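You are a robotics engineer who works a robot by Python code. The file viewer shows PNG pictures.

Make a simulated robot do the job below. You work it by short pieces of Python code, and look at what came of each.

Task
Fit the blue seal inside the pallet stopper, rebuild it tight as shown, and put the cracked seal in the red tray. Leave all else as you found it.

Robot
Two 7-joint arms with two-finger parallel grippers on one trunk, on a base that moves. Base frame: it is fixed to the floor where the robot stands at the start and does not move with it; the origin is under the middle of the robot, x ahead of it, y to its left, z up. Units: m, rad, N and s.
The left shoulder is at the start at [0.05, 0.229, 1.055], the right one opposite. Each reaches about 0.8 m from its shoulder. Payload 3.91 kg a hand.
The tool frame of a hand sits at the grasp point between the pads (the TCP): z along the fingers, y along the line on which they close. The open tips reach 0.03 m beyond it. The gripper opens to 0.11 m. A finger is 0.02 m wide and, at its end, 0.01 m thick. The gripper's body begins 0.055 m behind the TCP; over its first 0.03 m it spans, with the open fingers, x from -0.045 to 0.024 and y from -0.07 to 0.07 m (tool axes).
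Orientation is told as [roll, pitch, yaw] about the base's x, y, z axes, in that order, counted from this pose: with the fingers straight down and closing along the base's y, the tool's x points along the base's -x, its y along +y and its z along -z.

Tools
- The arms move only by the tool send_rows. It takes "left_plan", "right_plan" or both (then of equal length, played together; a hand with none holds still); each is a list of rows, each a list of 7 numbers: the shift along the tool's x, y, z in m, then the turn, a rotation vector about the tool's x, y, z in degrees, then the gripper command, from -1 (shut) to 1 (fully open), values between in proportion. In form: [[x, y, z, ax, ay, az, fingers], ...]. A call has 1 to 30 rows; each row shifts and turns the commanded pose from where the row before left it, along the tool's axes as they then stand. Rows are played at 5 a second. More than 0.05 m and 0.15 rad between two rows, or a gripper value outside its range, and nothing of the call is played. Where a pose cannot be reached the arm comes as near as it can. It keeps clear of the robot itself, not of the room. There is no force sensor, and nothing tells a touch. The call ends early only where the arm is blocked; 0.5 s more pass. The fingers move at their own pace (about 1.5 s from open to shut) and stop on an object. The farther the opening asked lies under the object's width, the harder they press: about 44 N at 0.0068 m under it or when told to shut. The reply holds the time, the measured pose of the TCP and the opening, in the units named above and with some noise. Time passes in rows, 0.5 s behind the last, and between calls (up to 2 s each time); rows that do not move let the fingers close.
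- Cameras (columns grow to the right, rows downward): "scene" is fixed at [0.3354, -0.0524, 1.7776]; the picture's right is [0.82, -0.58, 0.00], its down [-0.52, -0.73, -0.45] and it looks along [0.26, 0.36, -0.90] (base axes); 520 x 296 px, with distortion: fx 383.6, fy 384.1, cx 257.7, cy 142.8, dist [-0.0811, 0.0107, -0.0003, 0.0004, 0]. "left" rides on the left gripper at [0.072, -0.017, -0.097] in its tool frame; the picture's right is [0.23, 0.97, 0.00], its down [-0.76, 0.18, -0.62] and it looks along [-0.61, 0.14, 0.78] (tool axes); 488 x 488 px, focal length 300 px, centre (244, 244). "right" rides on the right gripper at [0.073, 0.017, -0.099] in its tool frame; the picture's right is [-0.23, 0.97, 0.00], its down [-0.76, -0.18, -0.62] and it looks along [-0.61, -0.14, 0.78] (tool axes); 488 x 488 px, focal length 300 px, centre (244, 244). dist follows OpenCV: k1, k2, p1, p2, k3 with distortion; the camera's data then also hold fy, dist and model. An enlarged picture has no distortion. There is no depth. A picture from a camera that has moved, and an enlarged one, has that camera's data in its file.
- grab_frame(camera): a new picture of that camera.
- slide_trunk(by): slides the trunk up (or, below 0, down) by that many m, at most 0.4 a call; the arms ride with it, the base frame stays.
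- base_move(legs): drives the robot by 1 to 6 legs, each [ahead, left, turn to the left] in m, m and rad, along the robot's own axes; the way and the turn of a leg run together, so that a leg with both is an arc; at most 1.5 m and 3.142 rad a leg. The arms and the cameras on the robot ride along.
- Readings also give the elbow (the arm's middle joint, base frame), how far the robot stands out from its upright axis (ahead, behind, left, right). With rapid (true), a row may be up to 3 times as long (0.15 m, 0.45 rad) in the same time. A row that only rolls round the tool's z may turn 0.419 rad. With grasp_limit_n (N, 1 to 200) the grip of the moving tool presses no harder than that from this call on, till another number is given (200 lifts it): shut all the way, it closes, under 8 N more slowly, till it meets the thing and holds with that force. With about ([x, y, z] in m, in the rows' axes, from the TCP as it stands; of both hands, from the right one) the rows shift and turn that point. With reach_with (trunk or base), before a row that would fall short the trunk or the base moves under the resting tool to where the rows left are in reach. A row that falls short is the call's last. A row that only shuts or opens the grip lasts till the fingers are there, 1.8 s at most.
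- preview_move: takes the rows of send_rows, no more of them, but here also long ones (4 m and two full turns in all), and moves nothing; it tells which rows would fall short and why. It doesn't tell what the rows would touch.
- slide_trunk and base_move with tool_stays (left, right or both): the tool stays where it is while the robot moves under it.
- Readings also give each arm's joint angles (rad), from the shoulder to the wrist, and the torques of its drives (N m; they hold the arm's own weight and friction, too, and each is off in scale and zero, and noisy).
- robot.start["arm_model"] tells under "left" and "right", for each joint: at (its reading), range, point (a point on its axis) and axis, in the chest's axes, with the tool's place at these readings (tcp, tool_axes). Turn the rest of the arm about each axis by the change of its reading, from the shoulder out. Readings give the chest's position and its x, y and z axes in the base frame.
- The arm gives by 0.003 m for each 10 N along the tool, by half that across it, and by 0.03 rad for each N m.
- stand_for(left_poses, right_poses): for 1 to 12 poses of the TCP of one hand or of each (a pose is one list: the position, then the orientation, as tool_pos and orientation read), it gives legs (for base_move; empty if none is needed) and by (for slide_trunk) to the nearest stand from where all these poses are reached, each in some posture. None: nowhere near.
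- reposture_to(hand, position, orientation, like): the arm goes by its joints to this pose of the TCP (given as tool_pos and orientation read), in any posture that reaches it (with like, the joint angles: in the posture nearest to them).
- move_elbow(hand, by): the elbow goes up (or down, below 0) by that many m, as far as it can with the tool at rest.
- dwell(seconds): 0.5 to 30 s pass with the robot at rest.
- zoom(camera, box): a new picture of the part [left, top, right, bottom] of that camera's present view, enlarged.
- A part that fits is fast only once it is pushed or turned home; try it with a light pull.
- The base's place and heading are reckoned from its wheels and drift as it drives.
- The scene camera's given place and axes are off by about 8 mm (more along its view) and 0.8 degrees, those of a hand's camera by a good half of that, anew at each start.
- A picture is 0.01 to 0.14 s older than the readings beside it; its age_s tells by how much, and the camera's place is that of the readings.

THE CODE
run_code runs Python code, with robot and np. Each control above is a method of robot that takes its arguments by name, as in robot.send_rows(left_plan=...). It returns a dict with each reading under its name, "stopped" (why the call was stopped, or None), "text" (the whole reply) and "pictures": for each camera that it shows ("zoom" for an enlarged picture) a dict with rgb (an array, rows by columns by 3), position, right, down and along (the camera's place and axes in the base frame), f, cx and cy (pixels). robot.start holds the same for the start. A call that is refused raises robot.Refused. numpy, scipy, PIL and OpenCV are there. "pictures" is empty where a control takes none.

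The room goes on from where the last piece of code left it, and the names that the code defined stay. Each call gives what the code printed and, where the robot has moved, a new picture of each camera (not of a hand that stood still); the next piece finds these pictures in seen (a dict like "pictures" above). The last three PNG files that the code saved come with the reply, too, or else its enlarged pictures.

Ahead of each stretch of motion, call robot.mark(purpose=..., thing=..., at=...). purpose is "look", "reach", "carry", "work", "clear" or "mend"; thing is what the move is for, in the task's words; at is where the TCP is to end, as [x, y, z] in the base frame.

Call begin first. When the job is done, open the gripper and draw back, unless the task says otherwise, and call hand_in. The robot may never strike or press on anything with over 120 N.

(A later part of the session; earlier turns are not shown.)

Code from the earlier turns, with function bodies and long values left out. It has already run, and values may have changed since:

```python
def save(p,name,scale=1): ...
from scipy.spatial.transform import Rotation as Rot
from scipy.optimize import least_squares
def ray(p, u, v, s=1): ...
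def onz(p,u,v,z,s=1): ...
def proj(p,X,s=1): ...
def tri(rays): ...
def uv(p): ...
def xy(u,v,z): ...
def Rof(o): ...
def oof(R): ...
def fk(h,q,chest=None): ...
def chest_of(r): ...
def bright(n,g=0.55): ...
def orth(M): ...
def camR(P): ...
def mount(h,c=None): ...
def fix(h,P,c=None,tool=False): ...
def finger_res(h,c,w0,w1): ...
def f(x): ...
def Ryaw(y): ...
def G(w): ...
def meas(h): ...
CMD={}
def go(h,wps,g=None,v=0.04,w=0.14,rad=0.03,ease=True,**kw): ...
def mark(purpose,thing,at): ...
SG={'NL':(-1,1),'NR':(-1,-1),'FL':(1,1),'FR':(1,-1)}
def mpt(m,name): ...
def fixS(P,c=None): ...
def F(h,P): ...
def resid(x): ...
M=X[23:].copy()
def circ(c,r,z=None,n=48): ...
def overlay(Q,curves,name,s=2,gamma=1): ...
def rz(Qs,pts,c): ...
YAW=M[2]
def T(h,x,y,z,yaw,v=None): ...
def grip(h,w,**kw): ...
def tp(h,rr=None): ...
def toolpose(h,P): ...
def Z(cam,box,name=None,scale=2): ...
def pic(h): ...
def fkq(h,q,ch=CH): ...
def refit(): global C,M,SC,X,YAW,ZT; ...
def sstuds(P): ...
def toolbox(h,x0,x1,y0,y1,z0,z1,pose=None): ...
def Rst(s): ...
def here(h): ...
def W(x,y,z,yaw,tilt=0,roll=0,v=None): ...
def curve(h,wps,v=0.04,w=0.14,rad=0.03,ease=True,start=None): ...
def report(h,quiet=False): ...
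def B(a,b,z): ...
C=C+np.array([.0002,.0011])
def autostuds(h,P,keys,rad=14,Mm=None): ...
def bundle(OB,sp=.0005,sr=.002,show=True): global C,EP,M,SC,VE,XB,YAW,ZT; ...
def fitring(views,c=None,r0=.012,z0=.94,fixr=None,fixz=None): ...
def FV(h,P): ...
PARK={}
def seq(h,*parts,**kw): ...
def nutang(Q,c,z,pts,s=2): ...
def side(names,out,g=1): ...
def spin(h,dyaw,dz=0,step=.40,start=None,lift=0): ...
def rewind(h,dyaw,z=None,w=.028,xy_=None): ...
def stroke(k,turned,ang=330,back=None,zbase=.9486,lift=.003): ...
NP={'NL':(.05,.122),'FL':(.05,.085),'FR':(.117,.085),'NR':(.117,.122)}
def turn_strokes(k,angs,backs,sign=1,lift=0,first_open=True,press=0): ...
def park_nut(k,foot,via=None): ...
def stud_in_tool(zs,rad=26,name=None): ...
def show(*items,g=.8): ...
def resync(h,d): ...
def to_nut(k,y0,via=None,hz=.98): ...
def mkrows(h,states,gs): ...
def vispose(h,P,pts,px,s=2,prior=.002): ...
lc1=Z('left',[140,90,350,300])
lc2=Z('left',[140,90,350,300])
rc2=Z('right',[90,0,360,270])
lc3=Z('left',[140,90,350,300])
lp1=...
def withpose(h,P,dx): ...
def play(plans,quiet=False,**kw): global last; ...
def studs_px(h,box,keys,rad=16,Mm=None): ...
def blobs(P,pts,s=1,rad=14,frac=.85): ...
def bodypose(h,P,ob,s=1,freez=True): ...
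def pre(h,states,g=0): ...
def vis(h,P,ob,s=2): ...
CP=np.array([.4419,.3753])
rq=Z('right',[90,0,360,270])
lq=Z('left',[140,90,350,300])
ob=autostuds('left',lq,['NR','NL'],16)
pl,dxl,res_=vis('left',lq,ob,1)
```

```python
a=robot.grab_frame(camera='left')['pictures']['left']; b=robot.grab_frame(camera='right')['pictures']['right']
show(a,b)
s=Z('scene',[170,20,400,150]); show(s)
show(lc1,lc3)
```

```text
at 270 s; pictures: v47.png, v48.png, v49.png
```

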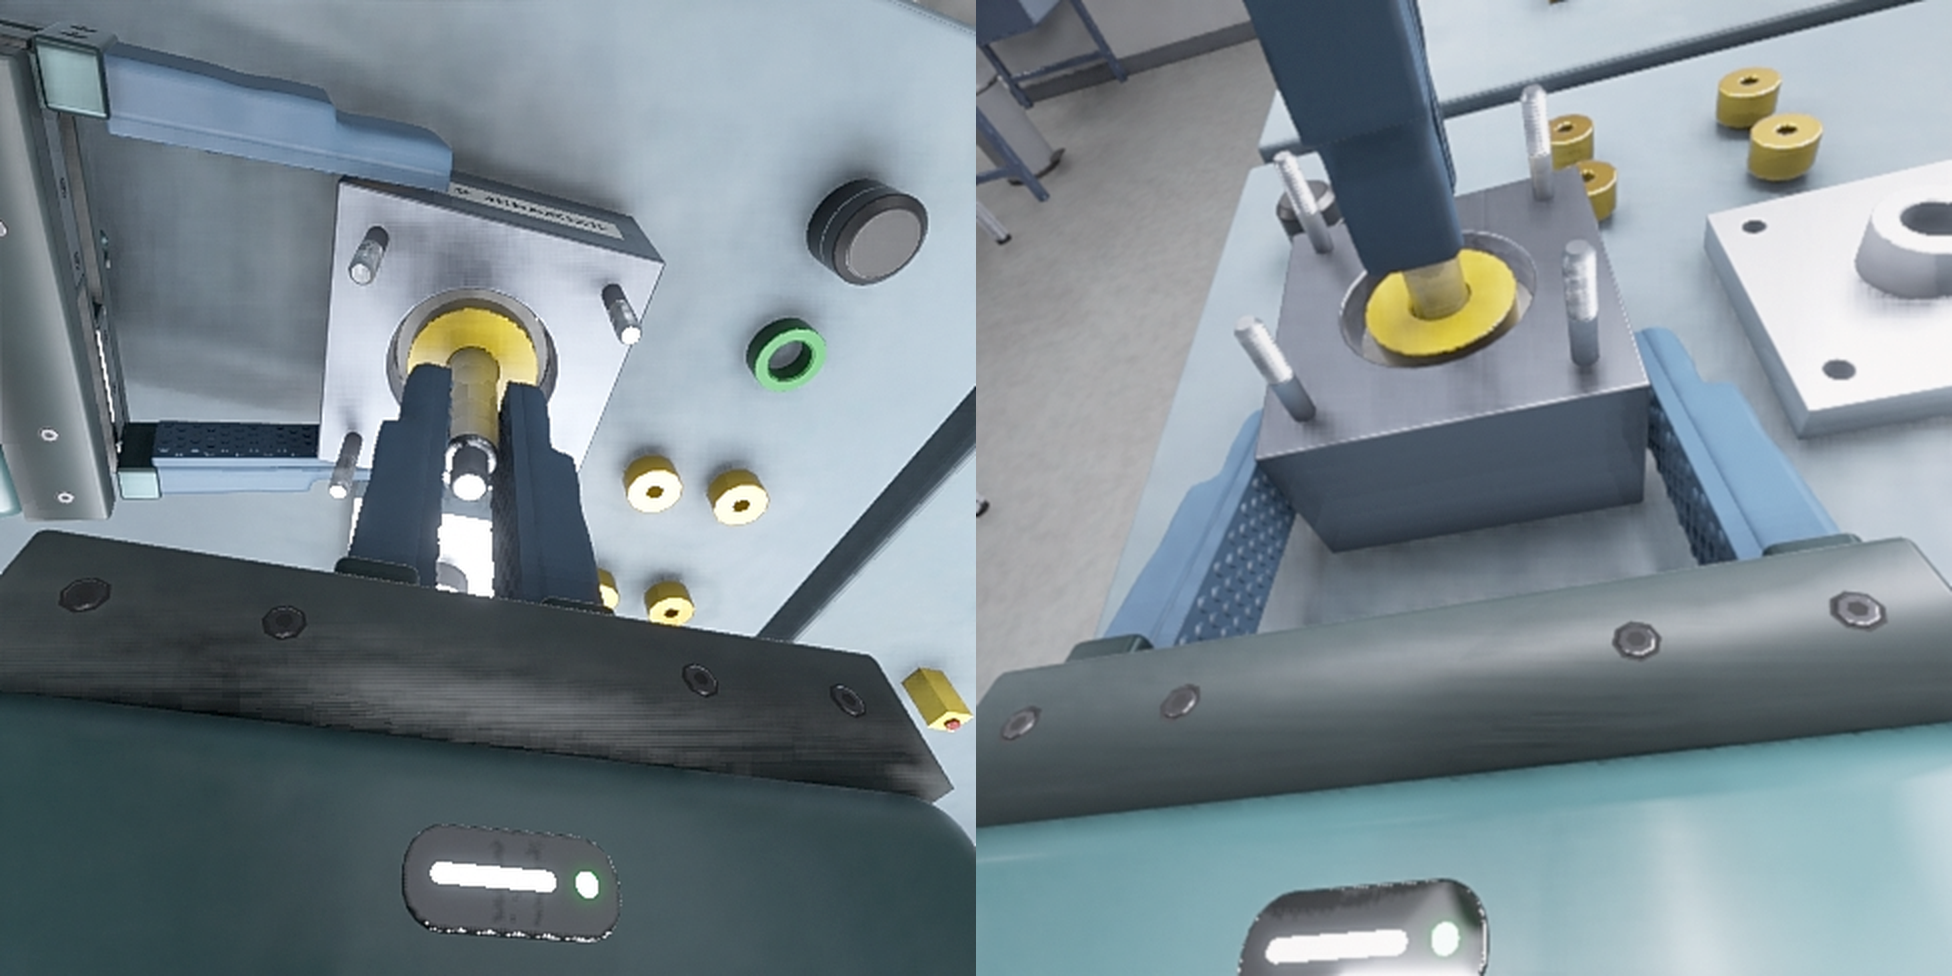

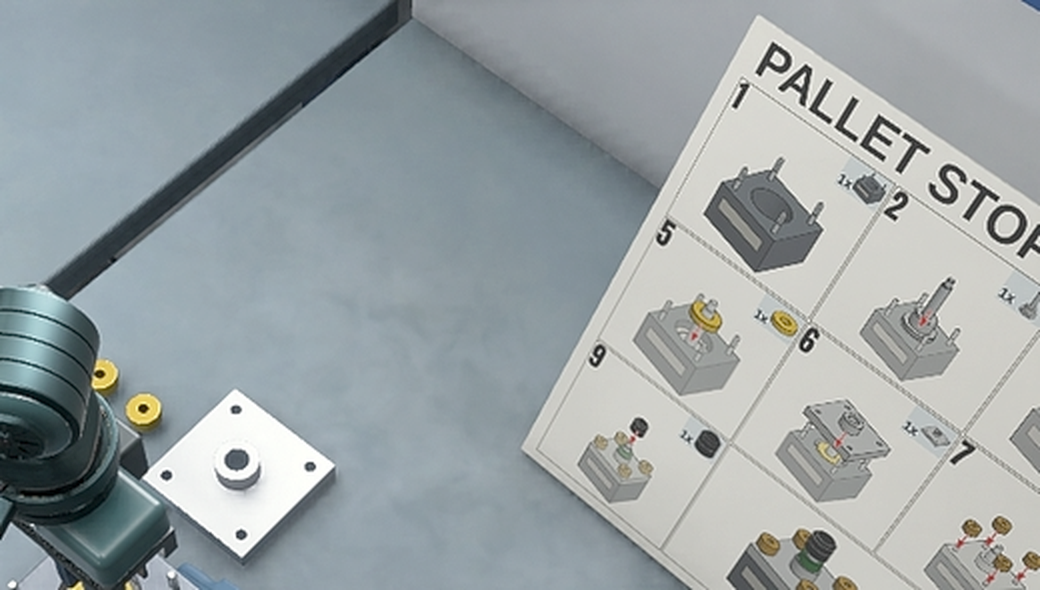

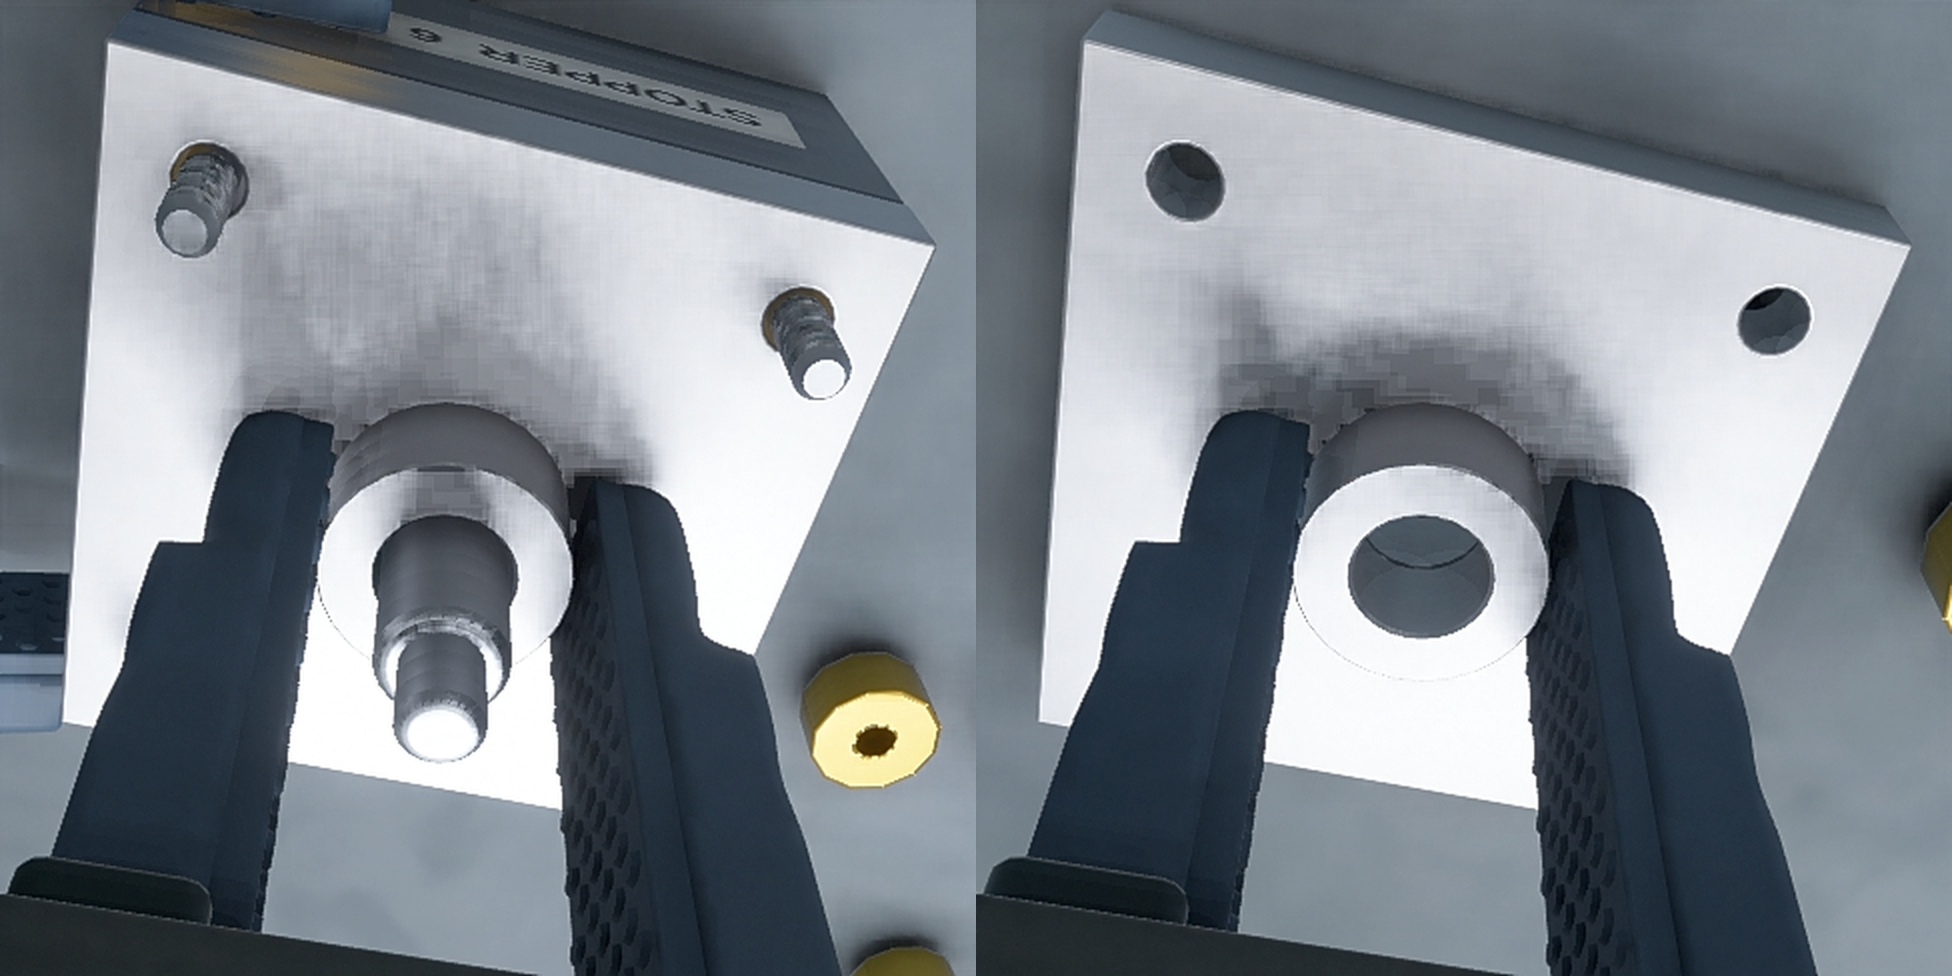

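```python
h0=here('left'); tgt=np.array([.5601,.4163,.9065])
wp=[W(*h0[:2],1.000,YAW,v=.022),W(*B(.07,.006,1.002),YAW,v=.04),W(*tgt[:2],.965,YAW,v=.04),W(*tgt[:2],.925,YAW,v=.03),W(*tgt,YAW,v=.012)]
st=curve('left',wp,rad=.015)
print(pre('left',st,G(.042)))
mark('clear','piston',[*h0[:2],1.0]); grip('left',.042,quiet=True)
mark('reach','cover',tgt); play({'left':(st,G(.042))})
k1=Z('left',[140,90,350,300]); kr=Z('right',[90,0,360,270]); show(k1,lc3); show(kr)
```

```text
every row is in reach
left t=272.8 p=[0.5604 0.417  0.9062] yaw=0.250 err_mm=[ 0.3  0.7 -0.3] mrad=[-0.1  0.9  1.1] open=0.042 q7=0.668 tq=[16.15, 2.58, 3.91, -1.07, -0.07, 0.01, 0.05]
at 273 s; pictures: scene, left, v50.png, v51.png
```

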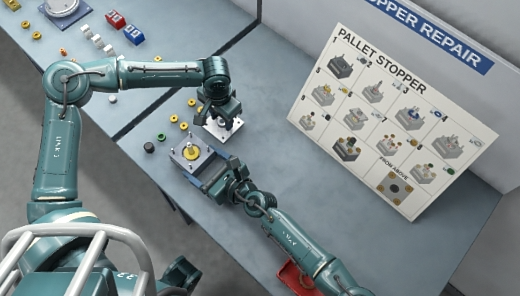

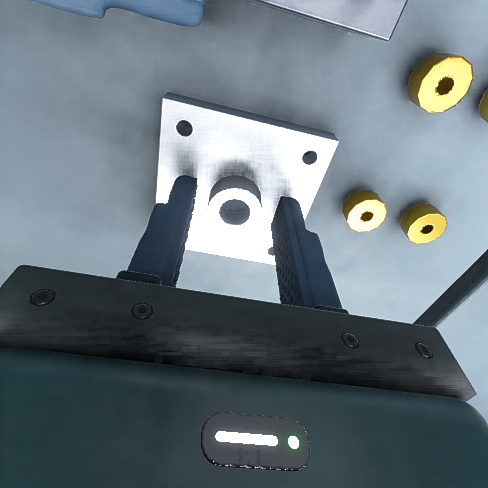

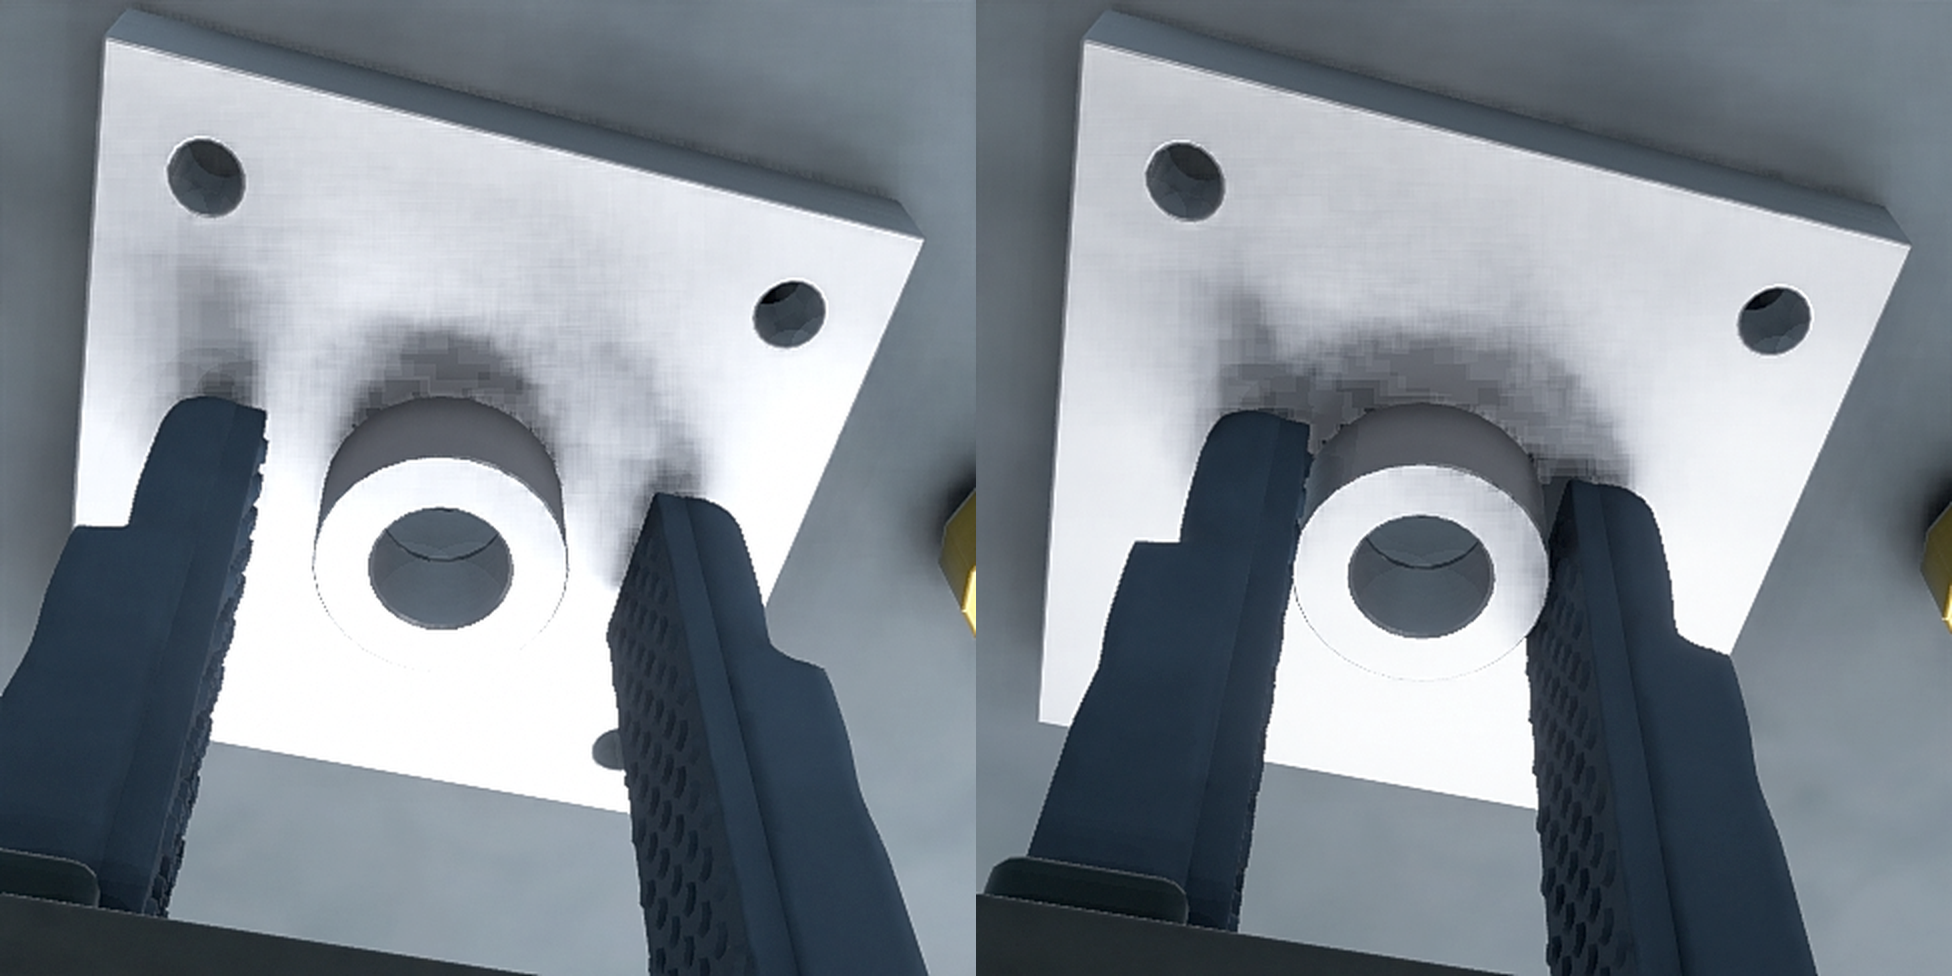

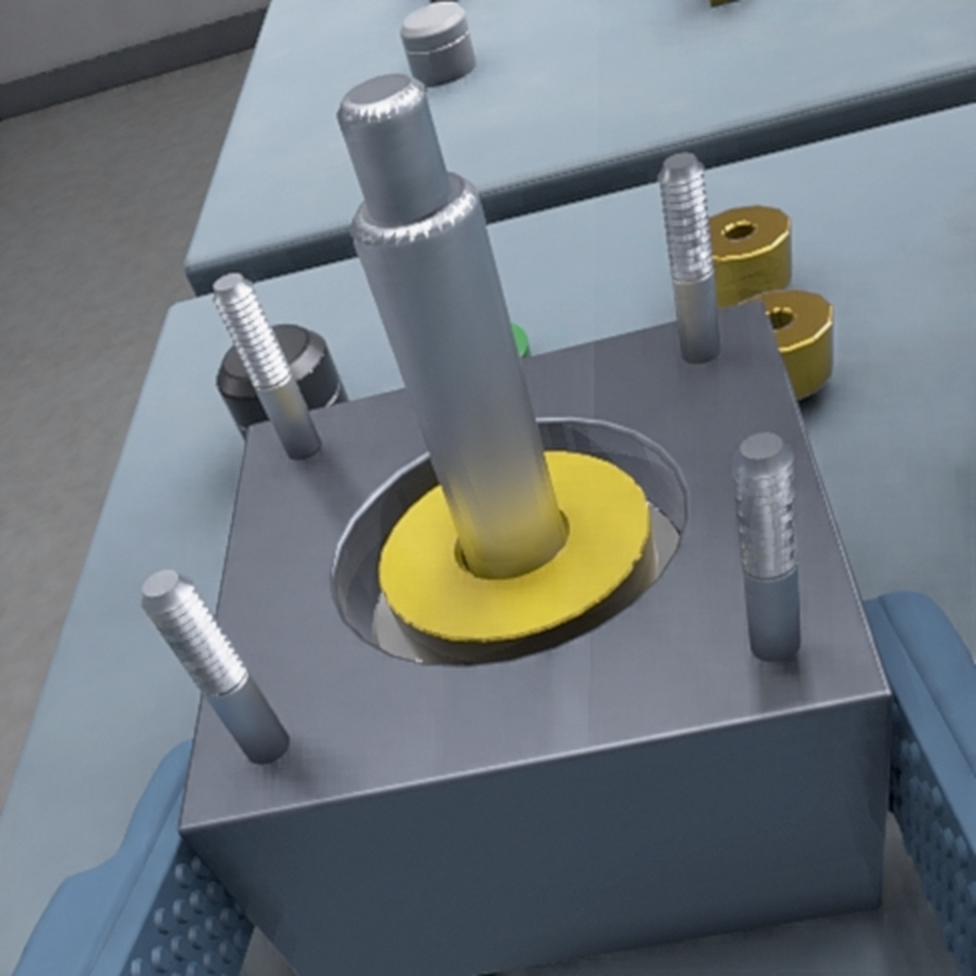

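```python
mark('reach','cover',here('left')); grip('left',0)
h0=here('left')
wp=[W(*h0[:2],.96,YAW,v=.025),W(*B(.11,.009,1.014),YAW,v=.035),W(*B(.03,.002,1.016),YAW,v=.035),W(C[0],C[1],1.008,YAW,v=.02)]
st=curve('left',wp,rad=.02); print(np.array(st)[:,:3].round(4))
mark('carry','cover',[C[0],C[1],.9494]); play({'left':(st,-1)})
k2=Z('left',[140,90,350,300]); kr=Z('right',[90,0,360,270]); show(k2,lc2); show(kr)
```

```text
left t=273.6 p=[0.561  0.4169 0.9065] yaw=0.250 err_mm=[ 0.9  0.6 -0. ] mrad=[0.9 0.2 1.1] open=0.0272 q7=0.668 tq=[15.74, 2.19, 3.98, -1.22, -0.1, -0.07, 0.02]
[[0.5601 0.4163 0.918 ]
 [0.5601 0.4163 0.941 ]
 [0.5577 0.4154 0.9676]
 [0.5501 0.4126 0.9984]
 [0.5264 0.4041 1.0145]
 [0.496  0.3935 1.0153]
 [0.4688 0.384  1.0146]
 [0.4505 0.378  1.0104]
 [0.4421 0.3752 1.008 ]]
left t=275.8 p=[0.4416 0.3767 1.0072] yaw=0.250 err_mm=[-0.5  1.5 -0.8] mrad=[-0.1 -0.4  3.2] open=0.0272 q7=0.925 tq=[11.85, 6.82, 3.96, -2.17, 0.14, -0.01, 0.01]
at 276 s; pictures: scene, left, v52.png, v53.png
```

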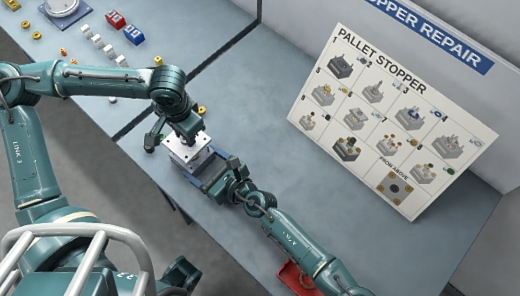

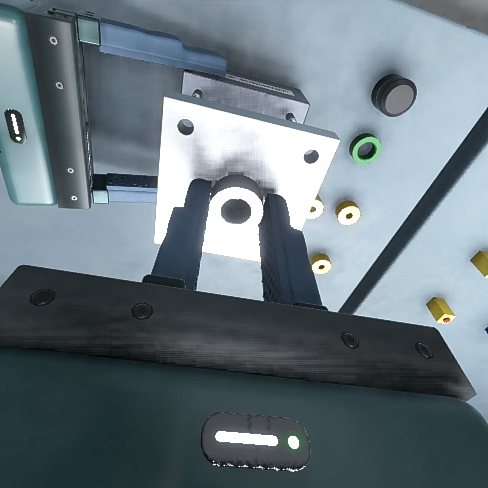

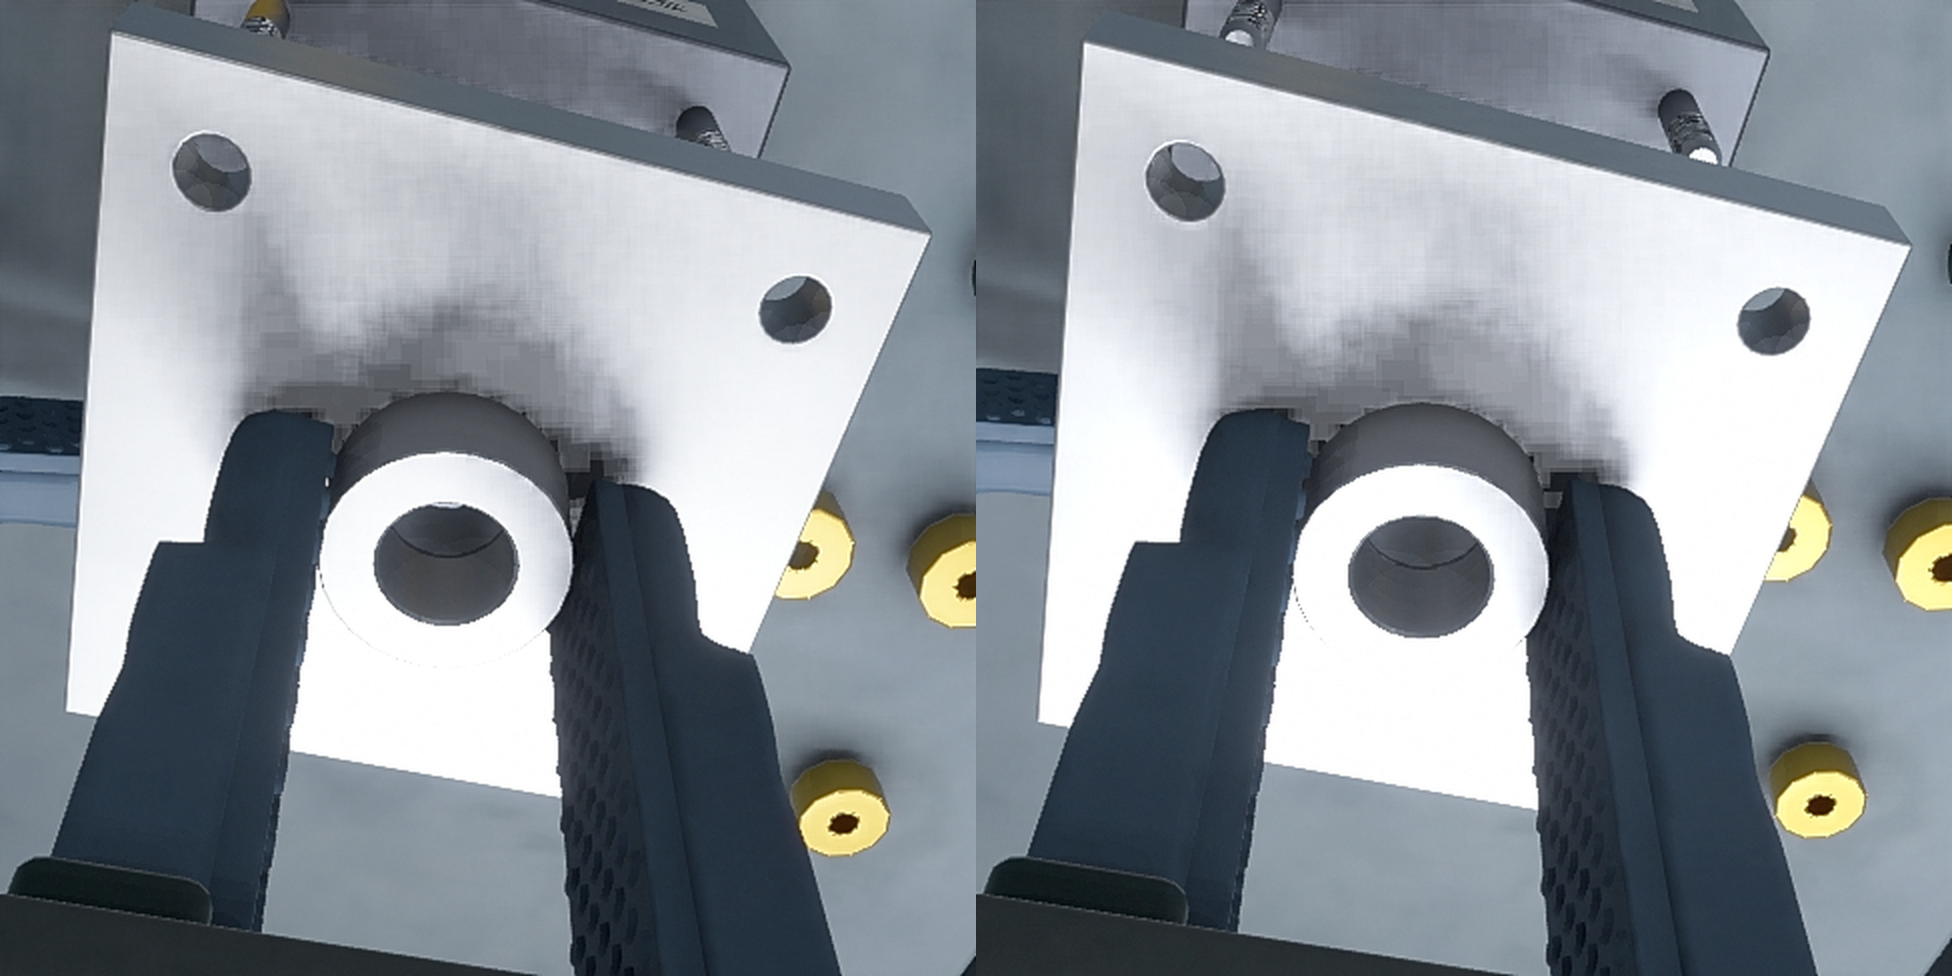

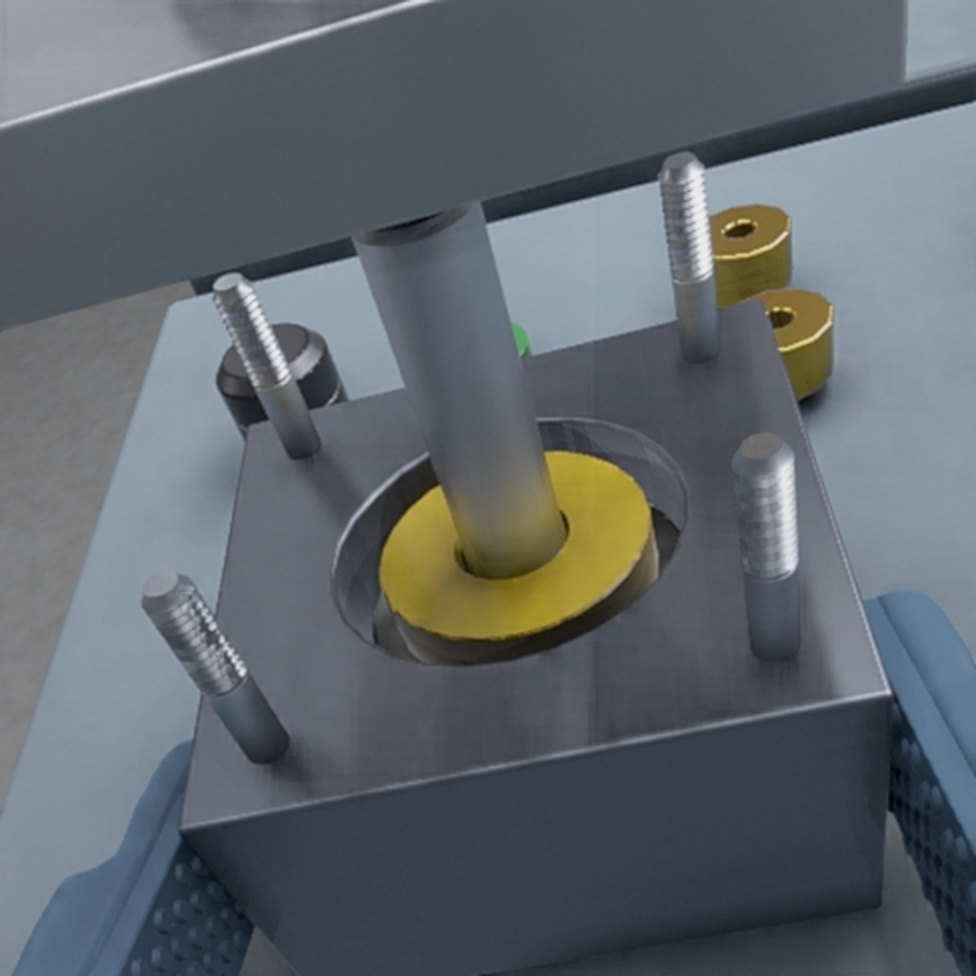

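```python
k3=Z('left',[150,40,350,240]); kr2=Z('right',[40,0,440,400]); show(k3,kr2)
print(M, SG)
```

```text
[0.4421 0.3752 0.2503 0.8608 0.0307 0.0689 0.0412 0.0547 0.0423 0.1063] {'NL': (-1, 1), 'NR': (-1, -1), 'FL': (1, 1), 'FR': (1, -1)}
at 276 s; pictures: v54.png
```

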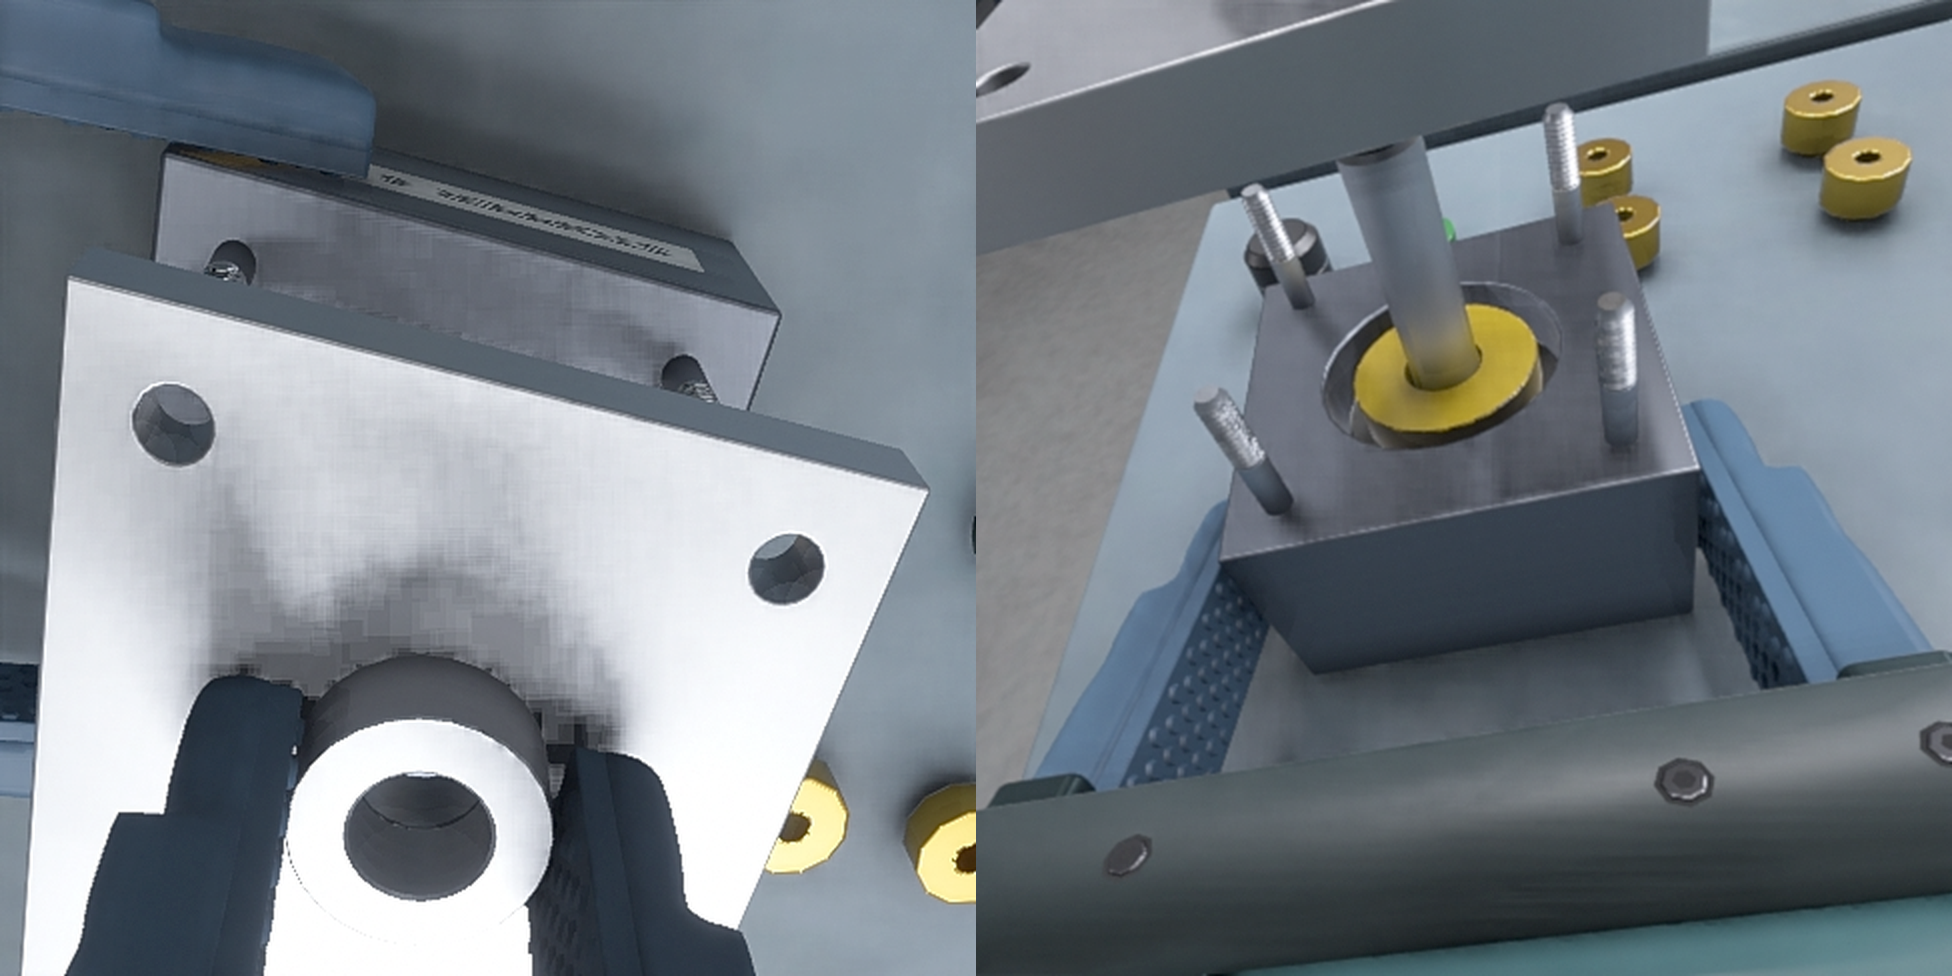

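```python
def fitrigid(Q,pts,px,x0,s=2,fixz=None):
    def f(x):
        z=x[2] if fixz is None else fixz
        X=np.array(pts)@Rot.from_euler('z',x[3]).as_matrix().T+[x[0],x[1],z]
        return np.r_[(proj(Q,X,s)-np.array(px)).ravel(),(x[2]-x0[2])*1e-2]
    r=least_squares(f,x0,x_scale=.001);return r.x,r.fun[:-1].round(1)
Q=fix('left',k3)
b_,a_=M[6],M[4]
cp=[[-b_,-b_,0],[-b_,b_,0],[-a_,-a_,0],[-a_,a_,0],[0,0,.0145]]
xc,r=fitrigid(Q,cp,[(68,279),(929,489),(174,423),(787,568),(420,835)],[*C[:2],.97,YAW]);print('cover',xc,r)
xb,r=fitrigid(Q,[[-b_,-b_,0],[-b_,b_,0],[-b_,b_,-.0423]],[(163,153),(780,314),(731,240)],[*C[:2],.9031,YAW]);print('body',xb,r)
xb2,r=fitrigid(Q,[[-b_,-b_,0],[-b_,b_,0],[-b_,b_,-.0423]],[(163,153),(780,314),(731,240)],[*C[:2],.9031,YAW],fixz=.9031);print('body',xb2,r)
print('tcp',k3['tp'][0])
# the same for the reference pictures
Q=fix('left',lc1); x1,r=fitrigid(Q,cp,[(108,41),(935,245),(209,181),(798,320),(445,576)],[*C[:2],.9155,YAW]);print('ref cover',x1,r,lc1['tp'][0])
Q=fix('left',k2); x2,r=fitrigid(Q,cp,[(112,33),(931,234),(212,171),(796,309),(446,564)],[*C[:2],.9155,YAW]);print('now cover',x2,r,k2['tp'][0])
Q=fix('left',lc2); x3,r=fitrigid(Q,cp,[(108,41),(935,245),(209,181),(798,320),(445,576)],[*C[:2],.9155,YAW]);print('ref2 cover',x3,r,lc2['tp'][0])
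print(onz(Q,1770-976,48,.9031,2), mpt(M,'btop NL'), onz(fix('left',k2),790,66,.9031,2))
```

```text
cover [0.4415 0.3768 0.971  0.251 ] [ 0.9 -1.7 -1.3 -0.4  0.3  0.5 -0.7 -1.4  0.6  3.2]
body [0.443  0.3753 0.9024 0.2539] [-0.2 -0.  -0.2 -2.   0.5  2.3]
body [0.4429 0.3752 0.9031 0.254 ] [-1.5 -0.1  0.7 -1.6  1.1  2.4]
tcp [0.4416 0.3767 1.0072]
ref cover [0.4425 0.3752 0.9152 0.2488] [ 0.4 -0.7 -1.2 -0.3  0.7 -0.5 -0.3 -1.1  0.4  2.8] [0.4422 0.3751 0.9494]
now cover [0.4416 0.3768 0.971  0.25  ] [ 0.3 -1.2 -1.  -0.1  0.6  0.1 -0.7 -1.   0.8  2.4] [0.4416 0.3767 1.0072]
ref2 cover [0.4425 0.3756 0.9799 0.2486] [ 0.4 -0.7 -1.2 -0.3  0.7 -0.5 -0.3 -1.1  0.4  2.8] [0.4422 0.3755 1.0141]
[0.3919 0.4046 0.9031] [0.3919 0.4049 0.9031] [0.3927 0.4049 0.9031]
at 276 s; pictures: none, as the robot has not moved
```

```python
h0=here('left'); t=h0[:3]+[.0013,-.0013,0]; y=YAW+.002
go('left',[W(*t[:2],1.003,y,v=.006),W(*t[:2],.9965,y,v=.006)],rad=.002)
k3=Z('left',[150,40,350,240]); kr2=Z('right',[40,0,440,400]); show(k3,kr2)
```

```text
left t=276.4 p=[0.4439 0.3745 0.9959] yaw=0.252 err_mm=[ 0.5  0.6 -0.6] mrad=[ 0.8  0.8 -1.8] open=0.0272 q7=0.93 tq=[11.86, 5.09, 4.18, -1.86, 0.0, 0.02, 0.02]
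at 276 s; pictures: scene, left, v55.png
```

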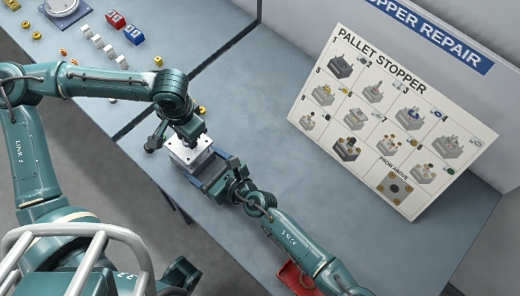

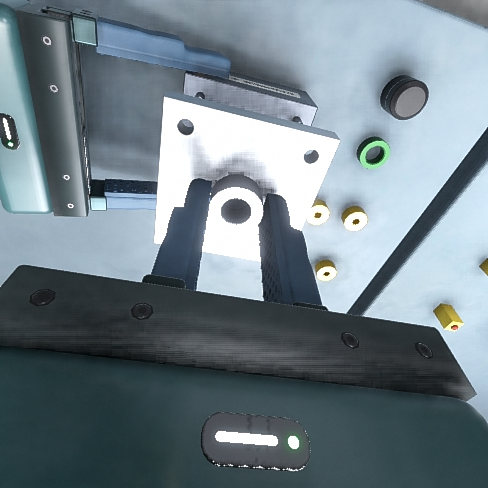

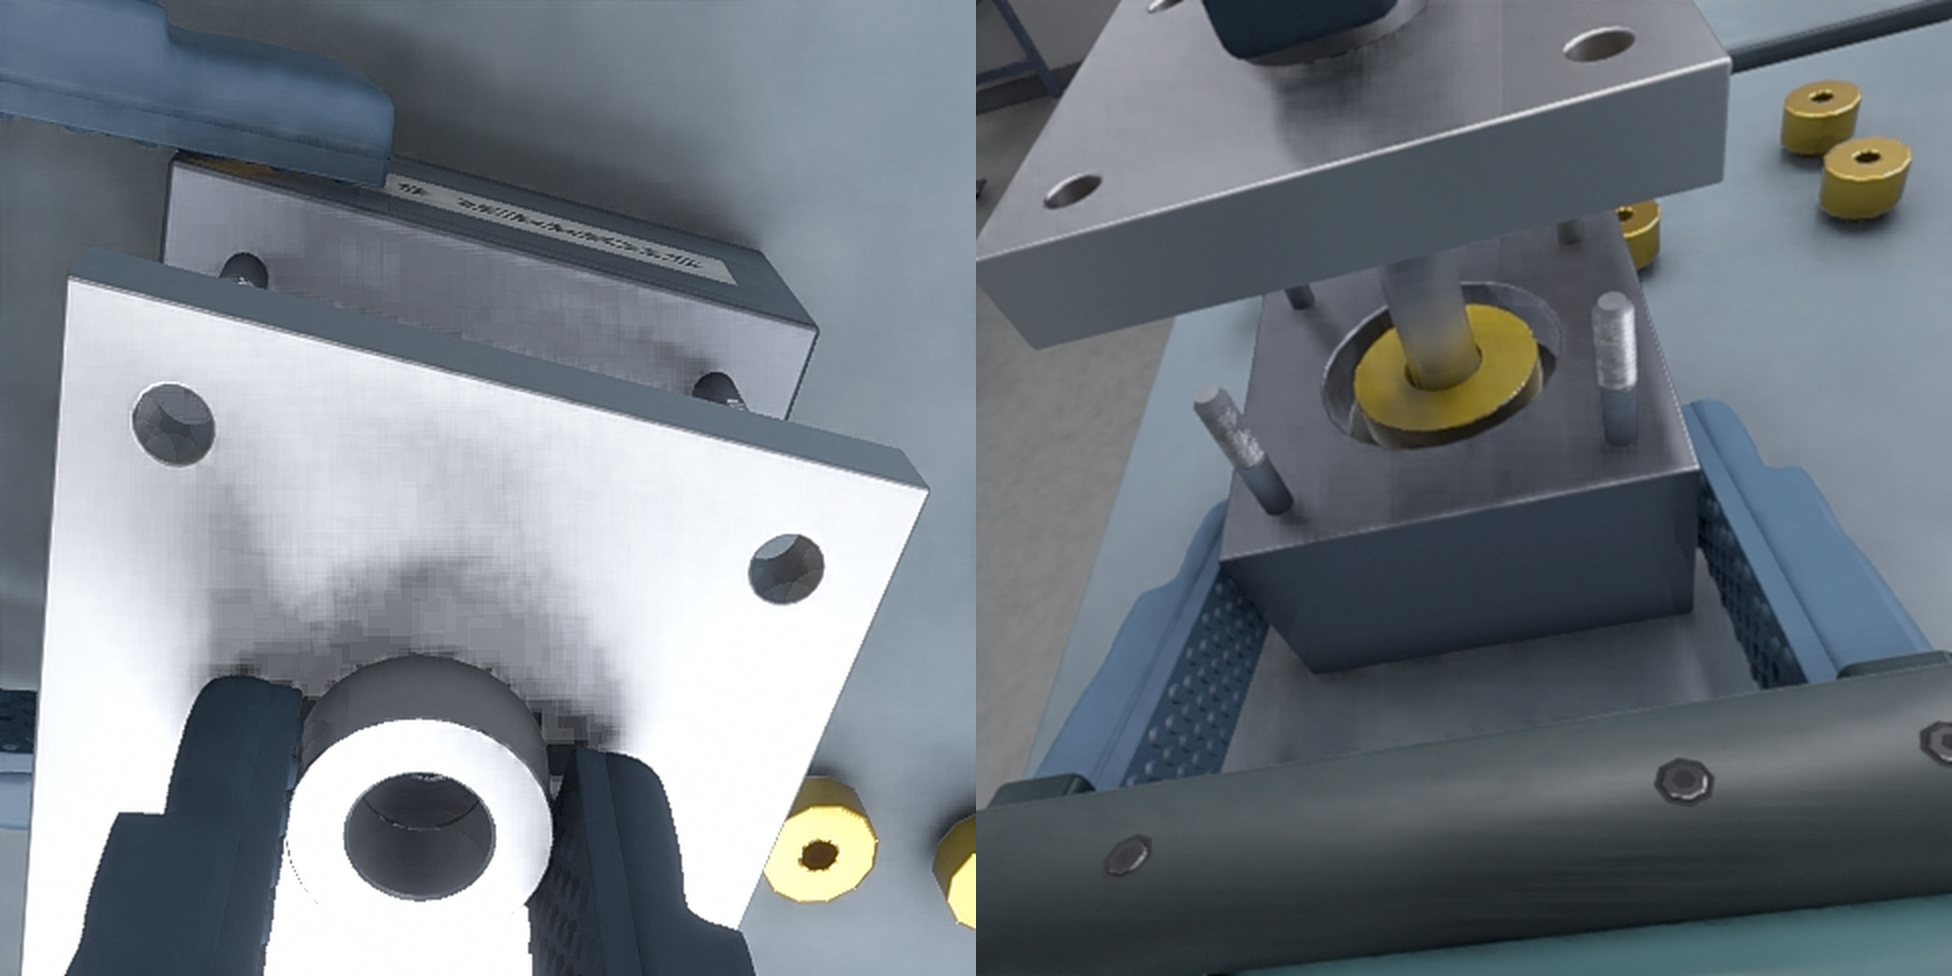

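```python
Q=fix('left',k3)
xc,r=fitrigid(Q,cp,[(68,279),(929,489),(174,423),(787,568),(420,835)],[*C[:2],.97,YAW]);print('cover',xc,r)
xb,r=fitrigid(Q,[[-b_,-b_,0],[-b_,b_,0],[-b_,b_,-.0423]],[(174,162),(818,329),(759,249)],[*C[:2],.9031,YAW]);print('body',xb,r, (xb-xc)*1e3)
# right camera: pose from the body, then the cover
o=np.array([976,0])
ob={'btop NR':(1222,560),'btop FR':(1699,467),'base NR':(1314,673),'base FR':(1692,609),'stud NR':(1209,396),'stud FR':(1611,302)}
ob={k:np.array(v)-o for k,v in ob.items()}
p,x,res=vis('right',kr2,ob);print(x,res.round(1))
P2=dict(kr2);P2['tp']=(kr2['tp'][0]+x[:3],Rot.from_rotvec(x[3:]).as_matrix()@kr2['tp'][1]);QR=fix('right',P2)
xr,r=fitrigid(QR,[[b_,-b_,0],[b_,-b_,-.0124],[-b_,-b_,-.0124],[-a_,-a_,0],[a_,-a_,0]],np.array([(1731,60),(1724,179),(1036,348),(1073,190),(1599,44)])-o,[*C[:2],.96,YAW]);print('cover from right',xr,r,(xr[:2]-C[:2])*1e3)
```

```text
cover [0.4438 0.3746 0.9597 0.2475] [ 0.9 -1.7 -1.4 -0.4  0.3  0.5 -0.7 -1.4  0.7  3.3]
body [0.4433 0.3756 0.9011 0.252 ] [-0.4 -0.  -1.1 -2.6  1.9  3.1] [ -0.4859   0.9523 -58.6567   4.444 ]
[-0.0011 -0.0017  0.001  -0.0005  0.0002 -0.0014] [ 0.   1.5 -0.5  1.2  0.9  0.1 -0.5  0.1  0.2 -1.6 -0.  -0.8]
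cover from right [0.4434 0.3737 0.9618 0.2392] [-1.1 -5.5 -2.1  7.7  3.6  3.4 -1.1 -2.3  1.3 -2.1] [ 1.2759 -1.5286]
at 276 s; pictures: none, as the robot has not moved
```

```python
h0=here('left'); t=h0[:3]+[-.0005,.0008,0]; y=YAW+.005
go('left',[W(*t[:2],.9945,y,v=.004),W(*t[:2],.9815,y,v=.005)],rad=.001)
k3=Z('left',[150,40,350,240]); kr2=Z('right',[40,0,440,400]); show(k3,kr2)
```

```text
left t=277.7 p=[0.4449 0.3744 0.9817] yaw=0.255 err_mm=[ 2.  -0.3  0.2] mrad=[ 1.  -0.6 -3.5] open=0.0272 q7=0.939 tq=[11.72, 5.51, 4.11, -2.04, -0.04, 0.01, 0.0]
at 278 s; pictures: scene, left, v56.png
```

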